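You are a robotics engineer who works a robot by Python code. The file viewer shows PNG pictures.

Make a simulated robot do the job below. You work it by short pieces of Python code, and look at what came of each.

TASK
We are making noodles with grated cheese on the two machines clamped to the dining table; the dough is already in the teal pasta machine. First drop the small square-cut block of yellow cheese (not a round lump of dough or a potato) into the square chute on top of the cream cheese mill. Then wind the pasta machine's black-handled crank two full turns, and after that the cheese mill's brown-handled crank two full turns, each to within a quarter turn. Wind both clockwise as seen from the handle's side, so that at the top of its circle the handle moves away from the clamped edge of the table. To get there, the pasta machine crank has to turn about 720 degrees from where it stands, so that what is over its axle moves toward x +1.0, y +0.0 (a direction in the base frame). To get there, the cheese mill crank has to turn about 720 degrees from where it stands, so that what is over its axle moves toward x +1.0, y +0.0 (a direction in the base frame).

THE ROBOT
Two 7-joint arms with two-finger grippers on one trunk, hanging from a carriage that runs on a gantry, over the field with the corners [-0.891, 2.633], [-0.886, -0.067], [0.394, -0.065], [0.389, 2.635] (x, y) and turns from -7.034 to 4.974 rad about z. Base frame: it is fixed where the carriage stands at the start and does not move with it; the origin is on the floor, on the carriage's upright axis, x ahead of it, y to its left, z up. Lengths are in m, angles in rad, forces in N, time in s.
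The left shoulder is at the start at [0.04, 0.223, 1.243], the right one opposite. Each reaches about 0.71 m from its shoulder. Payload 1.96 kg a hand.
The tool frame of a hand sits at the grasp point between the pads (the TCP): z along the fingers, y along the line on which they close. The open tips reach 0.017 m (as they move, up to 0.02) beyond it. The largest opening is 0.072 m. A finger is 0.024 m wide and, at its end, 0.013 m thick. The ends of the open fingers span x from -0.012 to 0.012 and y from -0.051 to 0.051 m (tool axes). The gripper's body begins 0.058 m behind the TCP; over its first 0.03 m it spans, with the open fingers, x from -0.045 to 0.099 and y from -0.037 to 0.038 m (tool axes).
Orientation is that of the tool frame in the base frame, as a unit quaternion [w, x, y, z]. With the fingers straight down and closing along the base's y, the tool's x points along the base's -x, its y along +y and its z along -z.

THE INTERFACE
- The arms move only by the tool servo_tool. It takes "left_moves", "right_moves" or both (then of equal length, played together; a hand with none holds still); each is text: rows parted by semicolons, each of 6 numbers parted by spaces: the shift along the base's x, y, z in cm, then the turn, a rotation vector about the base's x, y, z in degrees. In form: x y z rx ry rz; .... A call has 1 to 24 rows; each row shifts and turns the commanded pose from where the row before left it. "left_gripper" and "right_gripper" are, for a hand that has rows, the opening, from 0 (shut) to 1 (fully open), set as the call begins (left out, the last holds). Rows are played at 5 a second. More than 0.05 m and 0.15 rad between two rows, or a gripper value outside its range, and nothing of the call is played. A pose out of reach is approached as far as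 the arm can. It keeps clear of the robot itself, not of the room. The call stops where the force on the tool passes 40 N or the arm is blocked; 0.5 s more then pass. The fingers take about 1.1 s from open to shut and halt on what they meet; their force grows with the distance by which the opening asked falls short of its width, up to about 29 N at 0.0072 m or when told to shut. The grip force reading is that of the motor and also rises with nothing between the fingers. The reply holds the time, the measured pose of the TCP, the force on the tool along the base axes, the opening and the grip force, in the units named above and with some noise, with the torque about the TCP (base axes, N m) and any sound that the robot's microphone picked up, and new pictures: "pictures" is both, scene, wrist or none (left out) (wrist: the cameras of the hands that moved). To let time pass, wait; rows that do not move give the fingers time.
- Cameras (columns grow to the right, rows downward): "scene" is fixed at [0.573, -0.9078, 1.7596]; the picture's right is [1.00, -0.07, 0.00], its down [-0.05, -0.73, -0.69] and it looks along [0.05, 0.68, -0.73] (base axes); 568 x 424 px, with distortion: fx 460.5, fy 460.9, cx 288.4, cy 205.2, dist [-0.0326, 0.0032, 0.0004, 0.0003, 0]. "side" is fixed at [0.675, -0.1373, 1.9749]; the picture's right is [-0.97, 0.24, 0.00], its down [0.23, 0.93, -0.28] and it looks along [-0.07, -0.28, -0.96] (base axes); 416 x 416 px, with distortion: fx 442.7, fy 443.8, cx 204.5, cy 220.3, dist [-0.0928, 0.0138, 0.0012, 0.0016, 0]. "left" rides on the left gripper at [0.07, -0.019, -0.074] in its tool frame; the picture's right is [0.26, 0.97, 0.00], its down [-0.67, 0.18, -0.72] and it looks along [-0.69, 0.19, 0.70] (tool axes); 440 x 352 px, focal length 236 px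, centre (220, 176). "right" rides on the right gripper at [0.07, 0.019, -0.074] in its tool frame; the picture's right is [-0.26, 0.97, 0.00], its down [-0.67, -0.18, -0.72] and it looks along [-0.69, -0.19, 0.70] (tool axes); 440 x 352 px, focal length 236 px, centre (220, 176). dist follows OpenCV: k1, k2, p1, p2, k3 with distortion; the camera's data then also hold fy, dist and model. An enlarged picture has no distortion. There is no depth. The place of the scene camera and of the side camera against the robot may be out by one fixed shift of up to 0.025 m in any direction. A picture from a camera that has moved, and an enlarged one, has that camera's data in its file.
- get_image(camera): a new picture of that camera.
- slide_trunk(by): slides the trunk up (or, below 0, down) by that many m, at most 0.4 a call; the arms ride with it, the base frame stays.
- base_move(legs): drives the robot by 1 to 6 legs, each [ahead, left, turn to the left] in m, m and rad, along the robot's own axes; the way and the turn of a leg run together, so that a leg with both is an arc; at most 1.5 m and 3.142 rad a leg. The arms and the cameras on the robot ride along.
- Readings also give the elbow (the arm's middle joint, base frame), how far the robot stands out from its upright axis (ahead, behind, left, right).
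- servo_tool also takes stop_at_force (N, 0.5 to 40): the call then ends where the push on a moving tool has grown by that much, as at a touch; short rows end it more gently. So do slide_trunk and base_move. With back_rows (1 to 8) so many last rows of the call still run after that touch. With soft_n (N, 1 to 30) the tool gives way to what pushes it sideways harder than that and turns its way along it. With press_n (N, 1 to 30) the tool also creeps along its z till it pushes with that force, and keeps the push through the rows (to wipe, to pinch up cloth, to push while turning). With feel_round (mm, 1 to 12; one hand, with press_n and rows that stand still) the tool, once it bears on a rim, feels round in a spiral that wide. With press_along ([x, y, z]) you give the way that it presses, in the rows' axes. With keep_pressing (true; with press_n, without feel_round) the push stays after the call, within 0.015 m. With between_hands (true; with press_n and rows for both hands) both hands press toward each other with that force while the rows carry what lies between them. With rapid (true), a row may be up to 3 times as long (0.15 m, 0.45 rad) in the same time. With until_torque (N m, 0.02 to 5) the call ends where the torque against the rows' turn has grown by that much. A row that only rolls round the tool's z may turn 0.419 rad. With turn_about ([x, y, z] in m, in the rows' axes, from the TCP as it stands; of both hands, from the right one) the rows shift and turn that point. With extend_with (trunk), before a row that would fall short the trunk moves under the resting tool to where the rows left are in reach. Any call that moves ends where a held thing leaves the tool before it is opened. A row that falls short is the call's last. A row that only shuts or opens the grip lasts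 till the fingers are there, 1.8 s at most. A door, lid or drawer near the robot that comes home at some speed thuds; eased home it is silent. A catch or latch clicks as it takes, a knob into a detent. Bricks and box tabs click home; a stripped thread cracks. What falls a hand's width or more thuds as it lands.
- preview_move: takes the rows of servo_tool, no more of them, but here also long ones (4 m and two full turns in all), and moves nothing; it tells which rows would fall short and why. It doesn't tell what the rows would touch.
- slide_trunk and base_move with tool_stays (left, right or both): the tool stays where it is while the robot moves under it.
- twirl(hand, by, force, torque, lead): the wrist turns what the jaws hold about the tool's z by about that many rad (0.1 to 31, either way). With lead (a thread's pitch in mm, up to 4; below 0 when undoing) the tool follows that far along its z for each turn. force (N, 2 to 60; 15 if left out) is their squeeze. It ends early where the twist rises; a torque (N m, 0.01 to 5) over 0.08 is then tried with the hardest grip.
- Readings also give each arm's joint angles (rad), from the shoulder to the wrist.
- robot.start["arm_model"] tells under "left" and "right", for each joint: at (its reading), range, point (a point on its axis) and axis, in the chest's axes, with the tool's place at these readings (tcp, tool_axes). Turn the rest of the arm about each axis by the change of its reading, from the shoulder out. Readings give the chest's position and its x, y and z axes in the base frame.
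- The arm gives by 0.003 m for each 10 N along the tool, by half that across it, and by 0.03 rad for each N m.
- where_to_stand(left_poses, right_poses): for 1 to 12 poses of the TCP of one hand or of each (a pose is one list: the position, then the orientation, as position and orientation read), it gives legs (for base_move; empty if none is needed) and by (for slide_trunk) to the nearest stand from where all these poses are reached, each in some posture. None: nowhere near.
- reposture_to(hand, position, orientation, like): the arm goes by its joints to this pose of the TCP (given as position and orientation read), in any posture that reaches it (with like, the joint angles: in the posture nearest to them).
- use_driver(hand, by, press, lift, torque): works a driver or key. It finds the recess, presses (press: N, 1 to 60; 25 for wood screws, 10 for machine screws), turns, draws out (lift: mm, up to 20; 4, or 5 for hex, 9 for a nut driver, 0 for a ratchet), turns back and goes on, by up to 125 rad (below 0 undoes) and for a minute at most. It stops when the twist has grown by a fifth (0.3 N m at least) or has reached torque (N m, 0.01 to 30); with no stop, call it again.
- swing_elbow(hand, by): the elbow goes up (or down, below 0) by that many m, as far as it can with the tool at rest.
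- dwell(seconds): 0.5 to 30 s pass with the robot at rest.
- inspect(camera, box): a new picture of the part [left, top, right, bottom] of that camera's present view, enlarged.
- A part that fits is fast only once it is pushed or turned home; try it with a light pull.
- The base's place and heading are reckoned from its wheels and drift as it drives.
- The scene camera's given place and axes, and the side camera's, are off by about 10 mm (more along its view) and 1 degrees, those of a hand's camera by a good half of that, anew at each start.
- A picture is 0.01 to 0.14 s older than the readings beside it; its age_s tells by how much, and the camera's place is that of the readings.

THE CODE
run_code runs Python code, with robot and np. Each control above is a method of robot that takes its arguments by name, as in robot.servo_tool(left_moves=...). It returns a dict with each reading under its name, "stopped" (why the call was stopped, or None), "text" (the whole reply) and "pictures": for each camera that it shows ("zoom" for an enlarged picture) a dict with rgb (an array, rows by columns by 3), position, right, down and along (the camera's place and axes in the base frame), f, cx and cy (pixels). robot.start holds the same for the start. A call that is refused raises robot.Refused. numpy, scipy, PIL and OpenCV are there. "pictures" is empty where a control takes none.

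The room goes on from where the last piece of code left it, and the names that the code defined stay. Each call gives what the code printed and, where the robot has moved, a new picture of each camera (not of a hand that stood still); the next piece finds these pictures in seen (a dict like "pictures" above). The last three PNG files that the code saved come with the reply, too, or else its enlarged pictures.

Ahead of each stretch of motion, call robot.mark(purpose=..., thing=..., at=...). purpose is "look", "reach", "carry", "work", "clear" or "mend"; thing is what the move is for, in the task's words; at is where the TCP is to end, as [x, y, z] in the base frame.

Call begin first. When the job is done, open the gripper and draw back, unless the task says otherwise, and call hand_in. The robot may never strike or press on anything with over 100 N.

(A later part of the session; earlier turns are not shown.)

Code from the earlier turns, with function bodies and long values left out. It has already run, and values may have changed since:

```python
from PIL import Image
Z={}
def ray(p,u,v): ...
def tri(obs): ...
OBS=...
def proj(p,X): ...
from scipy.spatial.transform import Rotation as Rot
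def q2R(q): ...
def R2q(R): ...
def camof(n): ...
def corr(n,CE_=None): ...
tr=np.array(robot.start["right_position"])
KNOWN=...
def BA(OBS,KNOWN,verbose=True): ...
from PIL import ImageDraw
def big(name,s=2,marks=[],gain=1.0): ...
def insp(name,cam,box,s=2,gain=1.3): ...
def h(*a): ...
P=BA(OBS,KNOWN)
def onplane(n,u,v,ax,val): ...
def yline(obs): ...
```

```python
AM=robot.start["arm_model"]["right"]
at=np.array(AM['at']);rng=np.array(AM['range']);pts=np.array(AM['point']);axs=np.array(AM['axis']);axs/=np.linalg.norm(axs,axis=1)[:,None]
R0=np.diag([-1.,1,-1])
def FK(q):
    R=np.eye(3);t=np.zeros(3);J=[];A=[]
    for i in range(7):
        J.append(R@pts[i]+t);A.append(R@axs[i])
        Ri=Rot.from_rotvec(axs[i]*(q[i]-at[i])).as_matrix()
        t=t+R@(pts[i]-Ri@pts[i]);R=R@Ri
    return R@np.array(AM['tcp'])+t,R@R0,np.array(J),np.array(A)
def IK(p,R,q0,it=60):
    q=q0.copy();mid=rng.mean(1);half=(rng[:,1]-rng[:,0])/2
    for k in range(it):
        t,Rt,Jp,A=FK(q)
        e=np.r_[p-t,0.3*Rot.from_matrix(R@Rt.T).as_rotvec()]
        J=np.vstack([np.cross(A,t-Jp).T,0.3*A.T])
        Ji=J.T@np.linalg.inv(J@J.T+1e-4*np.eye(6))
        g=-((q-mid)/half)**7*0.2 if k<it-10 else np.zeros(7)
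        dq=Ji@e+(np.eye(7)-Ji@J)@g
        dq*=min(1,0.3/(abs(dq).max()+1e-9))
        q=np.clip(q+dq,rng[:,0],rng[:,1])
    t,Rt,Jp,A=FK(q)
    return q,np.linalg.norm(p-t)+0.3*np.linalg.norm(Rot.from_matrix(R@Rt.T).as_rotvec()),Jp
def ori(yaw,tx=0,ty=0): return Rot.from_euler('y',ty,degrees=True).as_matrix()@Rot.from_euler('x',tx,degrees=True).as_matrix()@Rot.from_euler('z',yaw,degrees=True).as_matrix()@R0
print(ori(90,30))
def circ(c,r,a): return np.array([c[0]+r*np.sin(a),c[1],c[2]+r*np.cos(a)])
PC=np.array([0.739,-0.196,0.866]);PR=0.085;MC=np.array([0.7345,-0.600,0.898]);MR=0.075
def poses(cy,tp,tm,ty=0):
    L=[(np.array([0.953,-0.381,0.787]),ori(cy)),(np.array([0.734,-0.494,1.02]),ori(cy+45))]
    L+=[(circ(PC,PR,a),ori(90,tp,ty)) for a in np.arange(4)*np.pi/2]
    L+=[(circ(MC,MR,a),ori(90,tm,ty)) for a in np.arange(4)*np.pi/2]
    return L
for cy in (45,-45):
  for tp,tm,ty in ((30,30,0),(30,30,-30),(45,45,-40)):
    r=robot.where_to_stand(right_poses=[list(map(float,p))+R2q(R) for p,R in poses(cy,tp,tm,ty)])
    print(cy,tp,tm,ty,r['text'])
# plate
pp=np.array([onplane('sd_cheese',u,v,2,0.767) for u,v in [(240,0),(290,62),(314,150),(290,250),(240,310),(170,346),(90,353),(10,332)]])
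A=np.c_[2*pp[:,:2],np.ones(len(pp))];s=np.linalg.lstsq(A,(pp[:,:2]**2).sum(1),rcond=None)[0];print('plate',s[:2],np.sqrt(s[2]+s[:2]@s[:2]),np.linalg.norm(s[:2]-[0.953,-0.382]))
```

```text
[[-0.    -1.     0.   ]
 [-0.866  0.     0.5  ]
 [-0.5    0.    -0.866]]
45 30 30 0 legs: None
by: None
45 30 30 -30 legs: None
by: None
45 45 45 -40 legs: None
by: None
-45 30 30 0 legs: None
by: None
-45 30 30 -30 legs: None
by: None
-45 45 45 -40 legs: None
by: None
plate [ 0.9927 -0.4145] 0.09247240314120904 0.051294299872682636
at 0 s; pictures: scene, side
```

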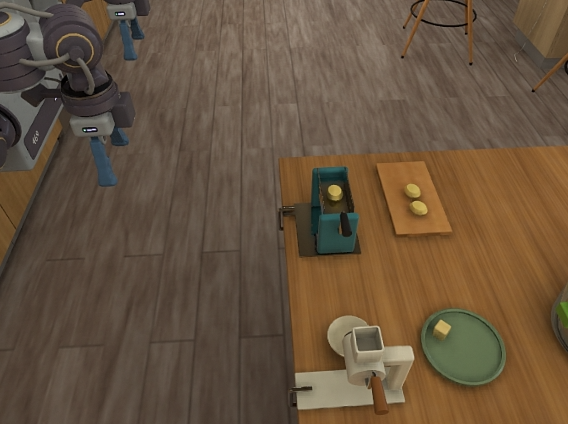

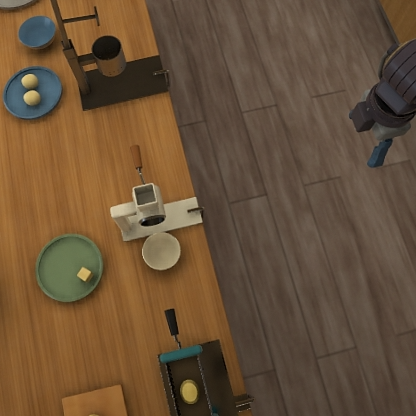

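```python
import time,itertools
def rv(a,th):
    K=np.array([[0,-a[2],a[1]],[a[2],0,-a[0]],[-a[1],a[0],0]]);return np.eye(3)+np.sin(th)*K+(1-np.cos(th))*K@K
def FK(q):
    R=np.eye(3);t=np.zeros(3);J=[];A=[]
    for i in range(7):
        J.append(R@pts[i]+t);A.append(R@axs[i])
        Ri=rv(axs[i],q[i]-at[i]);t=t+R@(pts[i]-Ri@pts[i]);R=R@Ri
    return R@np.array(AM['tcp'])+t,R@R0,np.array(J),np.array(A)
def tochest(st,p,R):
    Rz=rv([0,0,1],st[3]);return Rz.T@(p-np.array(st[:3])),Rz.T@R
def marg(q): return np.minimum(q-rng[:,0],rng[:,1]-q)
def och(yaw,tilt): return ori(yaw)@rv([0,1,0],np.radians(-tilt))
print(och(-45,20))
t0=time.time()
for st in ([0.37,-0.05,1.08,0],[0.37,-0.05,1.08,0.3],[0.37,-0.05,1.02,0.3],[0.37,-0.05,1.14,0.3],[0.37,-0.05,1.08,0.55]):
    print('stand',st)
    L=[('ch-45',np.array([0.953,-0.381,0.787]),och(-45,0)),('ch-45t20',np.array([0.953,-0.381,0.787]),och(-45,20)),('chute',np.array([0.734,-0.494,1.0]),och(0,0)),('chute t20',np.array([0.734,-0.494,1.0]),och(0,20))]
    L+=[('p',circ(PC,PR,a),ori(90,25,-20)) for a in np.arange(4)*np.pi/2]
    L+=[('m',circ(MC,MR,a),ori(90,20,-35)) for a in np.arange(4)*np.pi/2]
    q=at.copy()
    for n,p,R in L:
        q1,e,Jp=IK(*tochest(st,p,R),q)
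        if e<0.003:q=q1
        print('  ',n,round(e,3),q1.round(2),marg(q1).min().round(2),'elb',(rv([0,0,1],st[3])@Jp[3]+st[:3]).round(2))
print(time.time()-t0)
```

```text
[[-0.6645  0.7071  0.2418]
 [ 0.6645  0.7071 -0.2418]
 [-0.342   0.     -0.9397]]
stand [0.37, -0.05, 1.08, 0]
   ch-45 0.035 [ 1.56  0.2  -0.    0.4   0.   -1.15  0.58] 0.36 elb [ 0.66 -0.33  1.05]
   ch-45t20 0.0 [ 1.62  0.02 -0.5   0.63 -0.33 -0.71  1.06] 0.42 elb [ 0.67 -0.29  1.07]
   chute 0.0 [ 2.45  0.07 -1.02  1.55 -0.96 -0.89 -0.08] 0.47 elb [ 0.59 -0.31  1.27]
   chute t20 0.0 [ 2.5   0.01 -1.15  1.83 -1.01 -0.46 -0.27] 0.41 elb [ 0.57 -0.3   1.28]
   p 0.0 [ 2.78 -0.03 -0.14  2.26 -0.56 -0.19 -1.56] 0.19 elb [ 0.53 -0.27  1.31]
   p 0.0 [ 2.32  0.13  0.03  1.84 -0.36 -0.17 -1.63] 0.53 elb [ 0.62 -0.31  1.24]
   p 0.0 [ 2.12  0.2   0.03  2.09 -0.36  0.22 -1.85] 0.42 elb [ 0.64 -0.32  1.19]
   p 0.05 [ 2.56  0.23 -0.04  2.51 -0.34  0.28 -1.89] 0.0 elb [ 0.57 -0.33  1.28]
   m 0.0 [ 2.6   0.86 -0.93  1.13 -1.15 -0.78 -1.91] 0.32 elb [ 0.5  -0.49  1.2 ]
   m 0.0 [ 2.03  1.02 -0.25  0.73 -0.94 -0.86 -1.92] 0.53 elb [ 0.54 -0.5   1.11]
   m 0.0 [ 2.05  1.05 -0.55  1.02 -1.04 -0.57 -2.13] 0.43 elb [ 0.52 -0.51  1.11]
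   m 0.0 [ 2.56  0.91 -1.16  1.37 -1.2  -0.58 -2.22] 0.26 elb [ 0.5  -0.49  1.19]
stand [0.37, -0.05, 1.08, 0.3]
   ch-45 0.0 [ 1.71  0.51 -0.42  0.71 -0.58 -0.91  1.  ] 0.68 elb [ 0.73 -0.32  1.09]
   ch-45t20 0.0 [ 1.82  0.16 -0.72  1.22 -0.43 -0.34  1.02] 0.56 elb [ 0.73 -0.23  1.12]
   chute 0.0 [ 2.49  0.22 -1.48  1.76 -1.02 -0.8  -0.3 ] 0.45 elb [ 0.65 -0.29  1.28]
   chute t20 0.0 [ 2.55  0.21 -1.6   1.98 -1.1  -0.46 -0.49] 0.37 elb [ 0.63 -0.29  1.29]
   p 0.011 [ 2.73 -0.2  -0.81  2.51 -0.99 -0.15 -1.74] 0.0 elb [ 0.58 -0.18  1.31]
   p 0.0 [ 2.36  0.06 -0.57  2.11 -0.82  0.03 -1.64] 0.4 elb [ 0.67 -0.22  1.25]
   p 0.0 [ 2.09  0.23 -0.46  2.32 -0.84  0.41 -2.01] 0.2 elb [ 0.72 -0.25  1.18]
   p 0.237 [ 2.48  0.01 -0.82  2.51 -1.04  0.24 -2.29] 0.0 elb [ 0.65 -0.22  1.27]
   m 0.03 [ 2.97  1.02 -1.74  1.04 -1.47 -0.66 -1.82] 0.0 elb [ 0.56 -0.47  1.19]
   m 0.0 [ 2.63  1.28 -1.19  0.73 -1.28 -0.7  -1.78] 0.19 elb [ 0.58 -0.49  1.12]
   m 0.0 [ 2.53  1.35 -1.38  0.95 -1.34 -0.44 -2.05] 0.12 elb [ 0.57 -0.49  1.1 ]
   m 0.048 [ 2.97  1.13 -2.    1.23 -1.47 -0.5  -2.17] 0.0 elb [ 0.55 -0.49  1.17]
stand [0.37, -0.05, 1.02, 0.3]
   ch-45 0.0 [ 1.91  0.47 -0.51  0.85 -0.61 -0.96  1.  ] 0.81 elb [ 0.72 -0.31  1.07]
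   ch-45t20 0.0 [ 1.98  0.12 -0.77  1.32 -0.46 -0.42  0.98] 0.52 elb [ 0.72 -0.23  1.1 ]
   chute 0.0 [ 2.64  0.2  -1.5   1.63 -1.08 -1.01 -0.18] 0.33 elb [ 0.61 -0.29  1.24]
   chute t20 0.0 [ 2.67  0.14 -1.65  1.86 -1.16 -0.64 -0.36] 0.3 elb [ 0.6  -0.28  1.25]
   p 0.0 [ 2.87 -0.34 -0.92  2.47 -1.11 -0.39 -1.57] 0.04 elb [ 0.54 -0.16  1.26]
   p 0.0 [ 2.54 -0.03 -0.65  2.15 -0.87 -0.13 -1.56] 0.37 elb [ 0.64 -0.21  1.22]
   p 0.0 [ 2.34  0.11 -0.58  2.45 -0.85  0.26 -1.95] 0.06 elb [ 0.68 -0.23  1.18]
   p 0.275 [ 2.85 -0.4  -0.99  2.51 -1.05 -0.2  -2.  ] 0.0 elb [ 0.53 -0.15  1.25]
   m 0.13 [ 2.97  0.95 -1.74  0.92 -1.47 -0.86 -1.61] 0.0 elb [ 0.56 -0.46  1.15]
   m 0.0 [ 2.87  1.2  -1.32  0.72 -1.33 -0.83 -1.67] 0.1 elb [ 0.57 -0.48  1.09]
   m 0.0 [ 2.77  1.2  -1.61  1.05 -1.41 -0.49 -2.  ] 0.06 elb [ 0.57 -0.49  1.09]
   m 0.116 [ 2.97  0.98 -2.05  1.23 -1.47 -0.63 -2.05] 0.0 elb [ 0.55 -0.47  1.14]
stand [0.37, -0.05, 1.14, 0.3]
   ch-45 0.0 [ 1.46  0.56 -0.14  0.49 -0.35 -0.95  0.83] 0.46 elb [ 0.72 -0.32  1.09]
   ch-45t20 0.0 [ 1.67  0.26 -0.52  1.08 -0.25 -0.34  0.95] 0.66 elb [ 0.74 -0.25  1.14]
   chute 0.0 [ 2.36  0.27 -1.4   1.83 -0.95 -0.62 -0.37] 0.52 elb [ 0.67 -0.29  1.31]
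   chute t20 0.0 [ 2.44  0.31 -1.5   2.03 -1.05 -0.27 -0.57] 0.42 elb [ 0.65 -0.31  1.32]
   p 0.002 [ 2.53 -0.03 -0.69  2.51 -0.9   0.09 -1.87] 0.0 elb [ 0.64 -0.21  1.34]
   p 0.0 [ 2.17  0.17 -0.46  2.03 -0.75  0.15 -1.7 ] 0.48 elb [ 0.7  -0.24  1.26]
   p 0.0 [ 1.84  0.28 -0.35  2.14 -0.83  0.5  -2.01] 0.38 elb [ 0.73 -0.26  1.18]
   p 0.115 [ 2.13  0.42 -0.56  2.51 -0.97  0.54 -2.51] 0.0 elb [ 0.71 -0.3   1.24]
   m 0.0 [ 2.86  1.13 -1.68  1.07 -1.43 -0.54 -1.96] 0.04 elb [ 0.57 -0.48  1.22]
   m 0.0 [ 2.29  1.4  -0.8   0.7  -1.14 -0.7  -1.94] 0.33 elb [ 0.58 -0.49  1.14]
   m 0.0 [ 2.08  1.53 -0.72  0.84 -1.13 -0.57 -2.2 ] 0.33 elb [ 0.55 -0.5   1.12]
   m 0.01 [ 2.89  1.31 -1.91  1.14 -1.47 -0.39 -2.22] 0.0 elb [ 0.55 -0.5   1.18]
stand [0.37, -0.05, 1.08, 0.55]
   ch-45 0.0 [ 1.91  0.7  -0.73  1.07 -0.65 -0.68  0.9 ] 0.82 elb [ 0.77 -0.28  1.12]
   ch-45t20 0.0 [ 1.9   0.39 -0.87  1.47 -0.47 -0.17  0.91] 0.8 elb [ 0.78 -0.2   1.14]
   chute 0.0 [ 2.58  0.43 -1.85  1.79 -1.04 -0.79 -0.47] 0.39 elb [ 0.69 -0.27  1.27]
   chute t20 0.0 [ 2.69  0.44 -2.    1.97 -1.15 -0.49 -0.64] 0.28 elb [ 0.67 -0.29  1.29]
   p 0.121 [ 2.6  -0.13 -1.4   2.51 -1.18 -0.29 -2.02] 0.0 elb [ 0.63 -0.14  1.3 ]
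   p 0.0 [ 2.36  0.23 -0.95  2.3  -1.01  0.07 -1.86] 0.22 elb [ 0.72 -0.19  1.25]
   p 0.0 [ 2.13  0.64 -0.73  2.46 -0.97  0.41 -2.37] 0.06 elb [ 0.76 -0.27  1.17]
   p 0.328 [ 2.46  0.22 -1.46  2.51 -1.17 -0.04 -2.7 ] 0.0 elb [ 0.7  -0.21  1.27]
   m 0.304 [ 2.97  0.85 -2.17  1.05 -1.23 -1.04 -1.96] 0.0 elb [ 0.64 -0.39  1.24]
   m 0.371 [ 2.97  1.04 -2.04  0.94 -0.94 -1.03 -2.09] 0.0 elb [ 0.65 -0.42  1.19]
   m 0.082 [ 2.02  1.84 -2.57  0.03 -1.47  1.24 -1.3 ] 0.0 elb [ 0.58 -0.47  1.06]
   m 1.031 [-0.5   2.33 -1.93  0.03 -1.47  2.01 -2.19] 0.0 elb [ 0.7  -0.31  1.25]
1.2817330360412598
at 0 s; pictures: none, as the robot has not moved
```

```python
def rows_from(p0,Rr0,path):
    rows=[];p=p0;R=Rr0
    for p1,R1 in path:
        rows.append(" ".join(f"{x:.3f}" for x in np.r_[(p1-p)*100,np.degrees(Rot.from_matrix(R1@R.T).as_rotvec())]));p,R=p1,R1
    return "; ".join(rows)
def allposes(ct,tp,yp,tm,ym,n=8):
    L=[(np.array([0.953,-0.381,0.86]),och(-45,ct)),(np.array([0.953,-0.381,0.785]),och(-45,ct)),(np.array([0.734,-0.494,1.0]),och(0,ct))]
    L+=[(circ(PC,PR,a),ori(90,tp,yp)) for a in np.arange(n+1)*2*np.pi/n]
    L+=[(np.array([0.71,-0.42,1.06]),ori(90,tp,(yp+ym)/2)),(np.array([0.70,-0.615,1.04]),ori(90,tm,ym))]
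    L+=[(circ(MC,MR,a),ori(90,tm,ym)) for a in np.arange(n+1)*2*np.pi/n]
    return L
for st,par in (([0.37,-0.05,1.08],(22,25,0,20,-35)),([0.37,-0.05,1.11],(25,25,0,20,-30))):
    off=np.array(st)-[0,0,1.2425]
    L=allposes(*par)
    r=robot.preview_move(right_moves=rows_from(tr,R0,[(p-off,R) for p,R in L]));print(r['text'])
    q=at.copy()
    for p,R in L:
        q1,e,Jp=IK(*tochest(st+[0],p,R),q)
        if e<0.003:q=q1
        print('  ',p,round(e,3),q1.round(2),marg(q1).min().round(2),'elb',(Jp[3]+st).round(2),(Jp[4]+st).round(2),(Jp[5]+st).round(2))
    LL=[L[i] for i in (1,2,3,5,7,9,14,16,18,20)]
    print(robot.where_to_stand(right_poses=[list(map(float,p))+R2q(R) for p,R in LL])['text'])
```

```text
every row is in reach
   [ 0.953 -0.381  0.86 ] 0.0 [ 1.86 -0.05 -0.52  0.87 -0.33 -0.7   1.01] 0.35 elb [ 0.67 -0.27  1.13] [ 0.85 -0.33  1.06] [ 0.91 -0.34  1.02]
   [ 0.953 -0.381  0.785] 0.0 [ 1.65 -0.01 -0.44  0.71 -0.21 -0.66  0.97] 0.4 elb [ 0.67 -0.28  1.07] [ 0.85 -0.33  0.99] [ 0.91 -0.34  0.95]
   [ 0.734 -0.494  1.   ] 0.0 [ 2.51  0.01 -1.16  1.86 -1.02 -0.42 -0.29] 0.41 elb [ 0.57 -0.3   1.28] [ 0.62 -0.49  1.21] [ 0.67 -0.49  1.16]
   [ 0.739 -0.196  0.951] 0.0 [ 2.66 -0.02 -0.15  2.   -0.65 -0.61 -1.3 ] 0.31 elb [ 0.56 -0.27  1.3 ] [ 0.7  -0.3   1.15] [ 0.74 -0.27  1.11]
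   [ 0.7991 -0.196   0.9261] 0.0 [ 2.44  0.09 -0.02  1.7  -0.5  -0.7  -1.31] 0.49 elb [ 0.6  -0.3   1.26] [ 0.76 -0.3   1.13] [ 0.8  -0.27  1.08]
   [ 0.824 -0.196  0.866] 0.0 [ 2.21  0.13  0.06  1.55 -0.39 -0.66 -1.4 ] 0.54 elb [ 0.63 -0.31  1.21] [ 0.78 -0.3   1.07] [ 0.82 -0.27  1.02]
   [ 0.7991 -0.196   0.8059] 0.0 [ 2.09  0.16  0.09  1.62 -0.31 -0.49 -1.52] 0.57 elb [ 0.65 -0.31  1.18] [ 0.77 -0.3   1.02] [ 0.8  -0.27  0.96]
   [ 0.739 -0.196  0.781] 0.0 [ 2.11  0.21  0.1   1.88 -0.25 -0.27 -1.63] 0.61 elb [ 0.64 -0.32  1.19] [ 0.72 -0.3   1.  ] [ 0.74 -0.27  0.94]
   [ 0.6789 -0.196   0.8059] 0.0 [ 2.27  0.27  0.09  2.19 -0.19 -0.13 -1.69] 0.32 elb [ 0.62 -0.34  1.22] [ 0.67 -0.3   1.03] [ 0.68 -0.27  0.96]
   [ 0.654 -0.196  0.866] 0.0 [ 2.55  0.36  0.13  2.38 -0.06 -0.21 -1.65] 0.13 elb [ 0.57 -0.36  1.27] [ 0.64 -0.3   1.08] [ 0.65 -0.27  1.02]
   [ 0.6789 -0.196   0.9261] 0.0 [ 2.63  0.66  0.45  2.3   0.38 -0.46 -1.63] 0.22 elb [ 0.54 -0.42  1.25] [ 0.65 -0.29  1.14] [ 0.68 -0.27  1.08]
   [ 0.739 -0.196  0.951] 0.0 [ 2.42  0.71  0.76  2.    0.66 -0.61 -1.75] 0.51 elb [ 0.56 -0.43  1.22] [ 0.7  -0.29  1.16] [ 0.74 -0.27  1.11]
   [ 0.71 -0.42  1.06] 0.02 [ 2.97  1.23  0.61  1.7   1.47 -0.74 -2.78] 0.0 elb [ 0.45 -0.51  1.18] [ 0.64 -0.48  1.26] [ 0.67 -0.49  1.2 ]
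   [ 0.7   -0.615  1.04 ] 0.0 [ 2.92  0.87 -1.01  1.09 -1.11 -1.05 -1.86] 0.04 elb [ 0.46 -0.49  1.22] [ 0.54 -0.67  1.17] [ 0.61 -0.67  1.17]
   [ 0.7345 -0.6     0.973 ] 0.0 [ 2.6   0.86 -0.94  1.13 -1.15 -0.78 -1.91] 0.32 elb [ 0.5  -0.49  1.2 ] [ 0.57 -0.66  1.12] [ 0.64 -0.66  1.11]
   [ 0.7875 -0.6     0.951 ] 0.0 [ 2.36  0.95 -0.57  0.89 -1.02 -0.86 -1.87] 0.45 elb [ 0.52 -0.49  1.16] [ 0.63 -0.66  1.09] [ 0.69 -0.66  1.08]
   [ 0.8095 -0.6     0.898 ] 0.0 [ 2.03  1.02 -0.25  0.73 -0.94 -0.86 -1.92] 0.53 elb [ 0.54 -0.5   1.11] [ 0.65 -0.66  1.04] [ 0.72 -0.66  1.03]
   [ 0.7875 -0.6     0.845 ] 0.0 [ 1.9   1.04 -0.26  0.78 -0.97 -0.72 -1.99] 0.49 elb [ 0.54 -0.5   1.09] [ 0.63 -0.66  1.  ] [ 0.69 -0.66  0.98]
   [ 0.7345 -0.6     0.823 ] 0.0 [ 2.05  1.05 -0.55  1.02 -1.04 -0.57 -2.13] 0.43 elb [ 0.52 -0.51  1.11] [ 0.58 -0.66  0.99] [ 0.64 -0.66  0.96]
   [ 0.6815 -0.6     0.845 ] 0.0 [ 2.33  1.01 -0.92  1.26 -1.12 -0.53 -2.24] 0.35 elb [ 0.51 -0.51  1.15] [ 0.53 -0.66  1.01] [ 0.59 -0.66  0.98]
   [ 0.6595 -0.6     0.898 ] 0.0 [ 2.56  0.91 -1.16  1.37 -1.2  -0.58 -2.22] 0.26 elb [ 0.5  -0.49  1.19] [ 0.51 -0.66  1.06] [ 0.57 -0.66  1.03]
   [ 0.6815 -0.6     0.951 ] 0.0 [ 2.66  0.83 -1.16  1.32 -1.22 -0.68 -2.07] 0.25 elb [ 0.49 -0.48  1.21] [ 0.52 -0.66  1.11] [ 0.59 -0.66  1.08]
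   [ 0.7345 -0.6     0.973 ] 0.0 [ 2.6   0.86 -0.94  1.13 -1.15 -0.78 -1.91] 0.32 elb [ 0.5  -0.49  1.2 ] [ 0.57 -0.66  1.12] [ 0.64 -0.66  1.11]
legs: [[0.3905, -0.0648, 0.0]]
by: -0.2
every row is in reach
   [ 0.953 -0.381  0.86 ] 0.0 [ 1.81 -0.08 -0.49  0.9  -0.22 -0.6   0.97] 0.32 elb [ 0.67 -0.27  1.15] [ 0.85 -0.32  1.06] [ 0.9  -0.33  1.02]
   [ 0.953 -0.381  0.785] 0.0 [ 1.56 -0.01 -0.4   0.67 -0.09 -0.59  0.92] 0.39 elb [ 0.67 -0.28  1.08] [ 0.85 -0.32  0.98] [ 0.9  -0.33  0.94]
   [ 0.734 -0.494  1.   ] 0.0 [ 2.46  0.04 -1.13  1.93 -0.99 -0.28 -0.37] 0.44 elb [ 0.58 -0.31  1.3 ] [ 0.62 -0.49  1.21] [ 0.66 -0.49  1.16]
   [ 0.739 -0.196  0.951] 0.0 [ 2.58  0.01 -0.12  2.01 -0.58 -0.54 -1.37] 0.39 elb [ 0.57 -0.28  1.32] [ 0.7  -0.3   1.16] [ 0.74 -0.27  1.11]
   [ 0.7991 -0.196   0.9261] 0.0 [ 2.36  0.11  0.01  1.7  -0.44 -0.64 -1.38] 0.51 elb [ 0.61 -0.3   1.27] [ 0.76 -0.3   1.13] [ 0.8  -0.27  1.08]
   [ 0.824 -0.196  0.866] 0.0 [ 2.12  0.15  0.09  1.52 -0.35 -0.61 -1.45] 0.55 elb [ 0.64 -0.31  1.22] [ 0.78 -0.3   1.07] [ 0.82 -0.27  1.02]
   [ 0.7991 -0.196   0.8059] 0.0 [ 1.99  0.17  0.12  1.57 -0.29 -0.46 -1.55] 0.57 elb [ 0.66 -0.31  1.19] [ 0.77 -0.3   1.02] [ 0.8  -0.27  0.96]
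   [ 0.739 -0.196  0.781] 0.0 [ 2.    0.21  0.12  1.82 -0.24 -0.24 -1.66] 0.61 elb [ 0.65 -0.32  1.19] [ 0.72 -0.3   1.  ] [ 0.74 -0.27  0.94]
   [ 0.6789 -0.196   0.8059] 0.0 [ 2.15  0.26  0.1   2.13 -0.2  -0.08 -1.72] 0.38 elb [ 0.64 -0.34  1.22] [ 0.67 -0.3   1.03] [ 0.68 -0.27  0.96]
   [ 0.654 -0.196  0.866] 0.0 [ 2.42  0.33  0.11  2.34 -0.12 -0.13 -1.69] 0.17 elb [ 0.59 -0.35  1.28] [ 0.65 -0.3   1.09] [ 0.65 -0.27  1.02]
   [ 0.6789 -0.196   0.9261] 0.0 [ 2.6   0.48  0.26  2.29  0.11 -0.37 -1.62] 0.22 elb [ 0.55 -0.39  1.3 ] [ 0.65 -0.3   1.14] [ 0.68 -0.27  1.08]
   [ 0.739 -0.196  0.951] 0.0 [ 2.48  0.56  0.48  2.02  0.33 -0.56 -1.68] 0.49 elb [ 0.57 -0.4   1.27] [ 0.7  -0.29  1.16] [ 0.74 -0.27  1.11]
   [ 0.71 -0.42  1.06] 0.0 [ 2.74  0.19 -0.97  1.8  -1.17 -0.83 -1.67] 0.23 elb [ 0.52 -0.35  1.33] [ 0.61 -0.51  1.24] [ 0.67 -0.49  1.21]
   [ 0.7   -0.615  1.04 ] 0.0 [ 2.76  0.89 -1.    1.03 -1.2  -1.02 -1.78] 0.2 elb [ 0.48 -0.49  1.24] [ 0.55 -0.67  1.19] [ 0.62 -0.67  1.18]
   [ 0.7345 -0.6     0.973 ] 0.0 [ 2.5   0.88 -0.87  1.1  -1.09 -0.81 -1.92] 0.38 elb [ 0.51 -0.49  1.22] [ 0.59 -0.66  1.13] [ 0.65 -0.66  1.11]
   [ 0.7875 -0.6     0.951 ] 0.0 [ 2.22  0.97 -0.46  0.83 -0.97 -0.92 -1.86] 0.5 elb [ 0.53 -0.49  1.17] [ 0.64 -0.66  1.1 ] [ 0.71 -0.66  1.09]
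   [ 0.8095 -0.6     0.898 ] 0.0 [ 1.83  1.02 -0.05  0.61 -0.86 -0.96 -1.92] 0.58 elb [ 0.55 -0.5   1.12] [ 0.66 -0.65  1.05] [ 0.73 -0.66  1.04]
   [ 0.7875 -0.6     0.845 ] 0.0 [ 1.66  1.04 -0.02  0.62 -0.92 -0.83 -1.96] 0.55 elb [ 0.54 -0.5   1.09] [ 0.64 -0.66  1.01] [ 0.71 -0.66  0.99]
   [ 0.7345 -0.6     0.823 ] 0.0 [ 1.84  1.05 -0.39  0.9  -1.01 -0.61 -2.06] 0.45 elb [ 0.53 -0.5   1.12] [ 0.59 -0.66  1.  ] [ 0.65 -0.66  0.96]
   [ 0.6815 -0.6     0.845 ] 0.0 [ 2.17  1.03 -0.79  1.19 -1.07 -0.55 -2.21] 0.4 elb [ 0.52 -0.51  1.16] [ 0.54 -0.66  1.03] [ 0.6  -0.66  0.99]
   [ 0.6595 -0.6     0.898 ] 0.0 [ 2.44  0.93 -1.07  1.33 -1.14 -0.59 -2.21] 0.33 elb [ 0.51 -0.5   1.2 ] [ 0.52 -0.66  1.08] [ 0.58 -0.66  1.04]
   [ 0.6815 -0.6     0.951 ] 0.0 [ 2.56  0.85 -1.09  1.3  -1.16 -0.7  -2.07] 0.31 elb [ 0.5  -0.49  1.23] [ 0.54 -0.66  1.12] [ 0.6  -0.66  1.09]
   [ 0.7345 -0.6     0.973 ] 0.0 [ 2.5   0.88 -0.87  1.1  -1.09 -0.81 -1.92] 0.38 elb [ 0.51 -0.49  1.22] [ 0.59 -0.66  1.13] [ 0.65 -0.66  1.11]
legs: [[0.3905, -0.0648, 0.0]]
by: -0.2
at 0 s; pictures: scene, side
```

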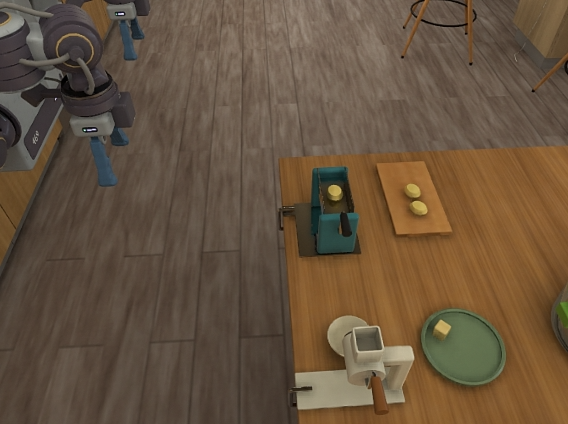

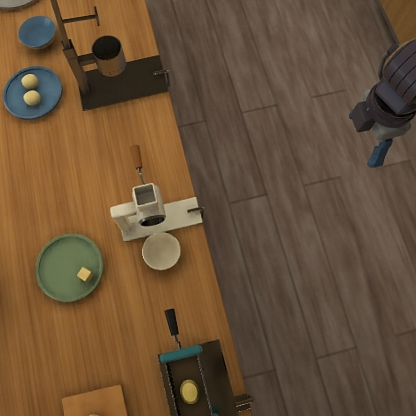

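```python
robot.mark(purpose="reach",thing="block of yellow cheese",at=[0.953,-0.381,0.785])
r=robot.base_move(legs=[[0.375,-0.052,0.0]]);print(r['text'])
if not r['stopped']:
    insp("r_a","right",[0,0,440,352],gain=1.1)
    S1=r
    insp("sc_a","scene",[220,60,500,270],gain=1.1)
    r=robot.slide_trunk(by=-0.14);print(r['text'])
S=r
```

```text
time: 2.5
left_position: [0.6888, -0.0624, 1.3261]
left_orientation: [0.0, 0.004, 1.0, 0.0]
left_wrist_force: [-0.7, 0.8, 0.5]
left_moment: [0.03, 0.01, 0.01]
left_gripper_width: 0.0719
left_grasp_force: 0.1
left_joint angles: [2.932, -0.176, 0.862, 1.349, 0.778, -1.504, 0.098]
left_elbow: [0.4873, 0.1014, 1.4862]
right_position: [0.7231, -0.4289, 1.3398]
right_orientation: [0.0, 0.004, 1.0, 0.0]
right_wrist_force: [-0.6, 0.1, 0.3]
right_moment: [-0.01, -0.01, 0.01]
right_gripper_width: 0.072
right_grasp_force: 0.0
right_joint angles: [2.911, 0.166, -0.611, 1.288, -1.042, -1.573, 0.412]
right_elbow: [0.4967, -0.3347, 1.484]
trunk travel left (down, up): [-0.566, 0.274]
robot x, y, heading: [0.3766, -0.0535, -0.008]
stands out: [0.394, 0.094, 0.282, 0.445]
chest position: [0.3772, -0.0524, 1.2432]
chest axes: [[1.0, -0.0062, -0.0002], [0.0062, 1.0, 0.0001], [0.0002, -0.0001, 1.0]]
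time: 4.6
left_position: [0.6894, -0.0638, 1.1863]
left_orientation: [0.0, 0.003, 1.0, 0.001]
left_wrist_force: [0.4, 0.1, 0.5]
left_moment: [-0.01, -0.02, 0.04]
left_gripper_width: 0.0719
left_grasp_force: 0.0
left_joint angles: [2.934, -0.178, 0.859, 1.344, 0.775, -1.51, 0.098]
left_elbow: [0.4892, 0.1026, 1.346]
right_position: [0.7238, -0.4291, 1.2009]
right_orientation: [0.0, 0.003, 1.0, 0.0]
right_wrist_force: [0.0, -0.2, -0.8]
right_moment: [0.0, -0.01, 0.02]
right_gripper_width: 0.072
right_grasp_force: 0.0
right_joint angles: [2.913, 0.168, -0.604, 1.285, -1.031, -1.578, 0.407]
right_elbow: [0.4977, -0.337, 1.3452]
trunk travel left (down, up): [-0.426, 0.414]
robot x, y, heading: [0.3769, -0.0536, -0.008]
stands out: [0.394, 0.094, 0.282, 0.445]
chest position: [0.3768, -0.054, 1.102]
chest axes: [[1.0, -0.0062, -0.0002], [0.0062, 1.0, -0.0001], [0.0002, 0.0001, 1.0]]
at 5 s; pictures: scene, right, left, side, r_a.png, sc_a.png
```

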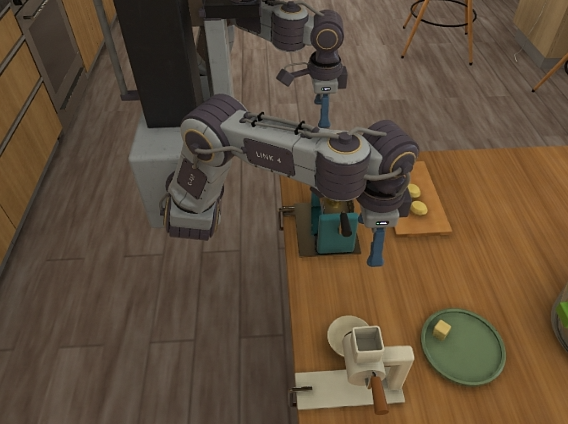

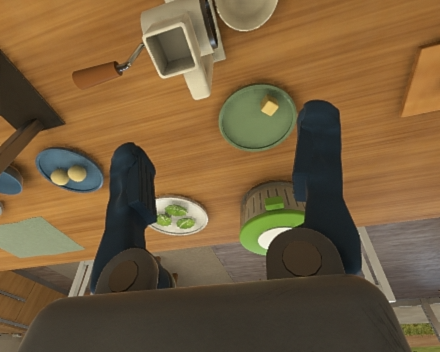

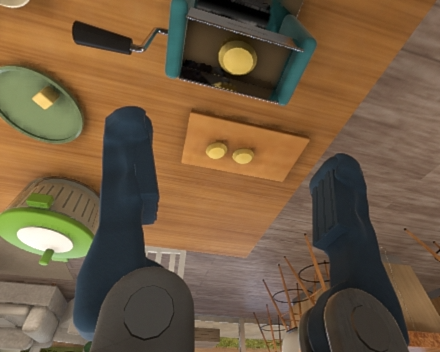

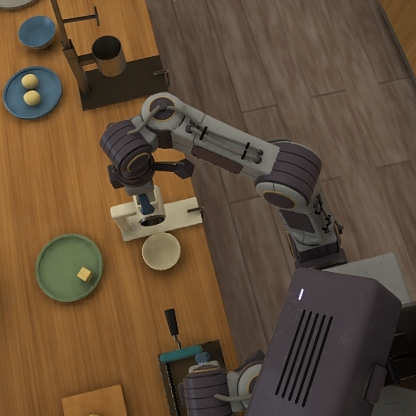

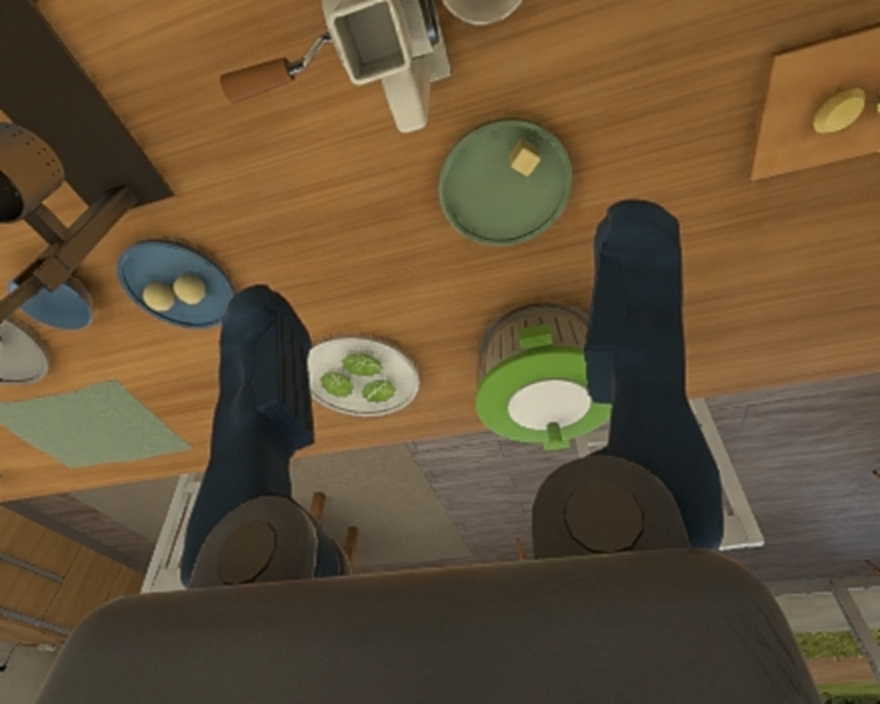

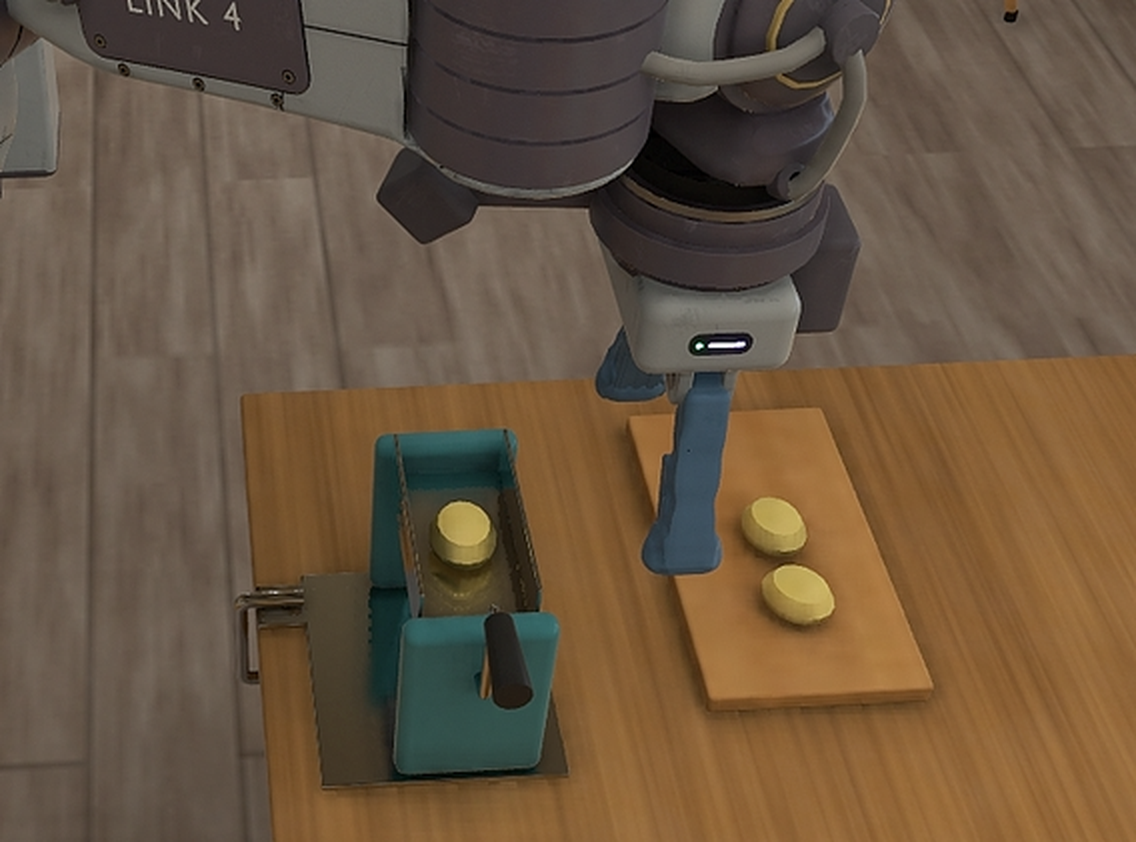

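```python
insp("r_b","right",[65,0,215,120])
insp("l_b","left",[65,0,215,120])
insp("r_b2","right",[240,80,305,132])
S2=S
```

```text
at 5 s; pictures: r_b.png, l_b.png, r_b2.png
```

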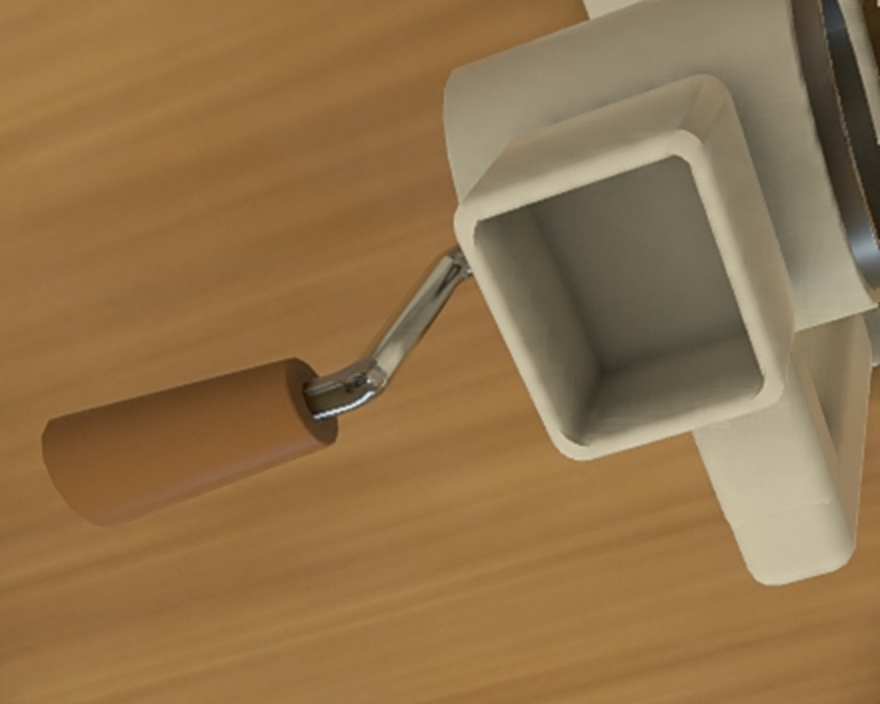

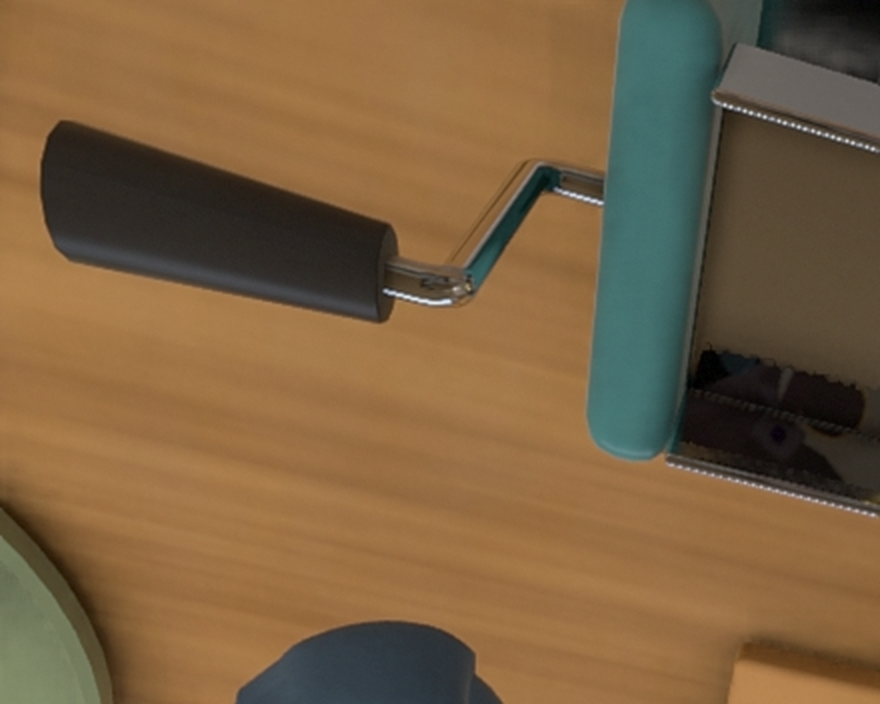

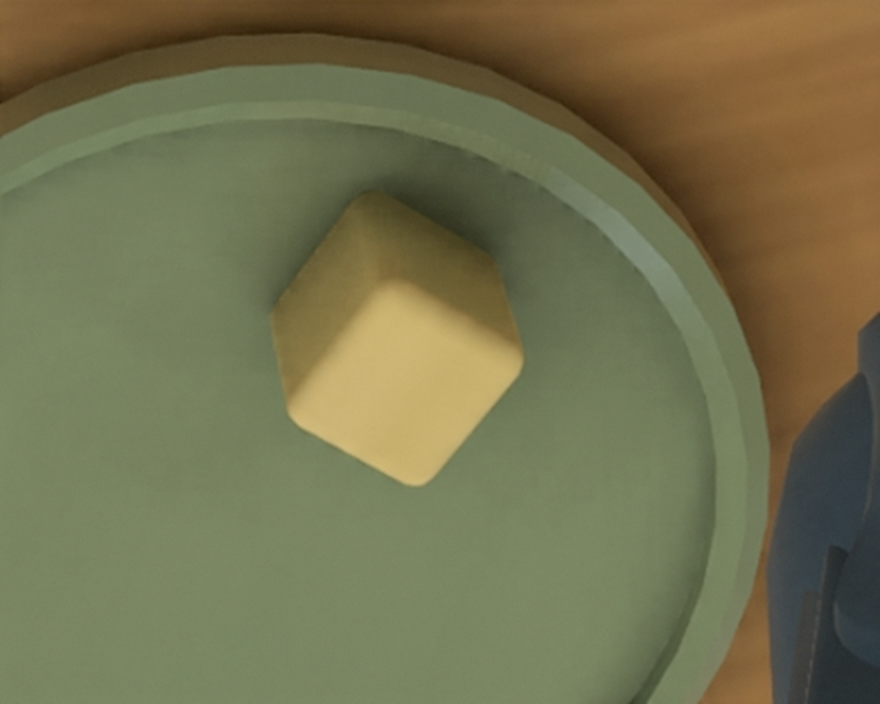

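```python
insp("sc_b","scene",[330,205,425,276])
insp("sd_b","side",[112,170,182,240])
insp("l_b2","left",[165,0,325,128])
```

```text
at 5 s; pictures: sc_b.png, sd_b.png, l_b2.png
```

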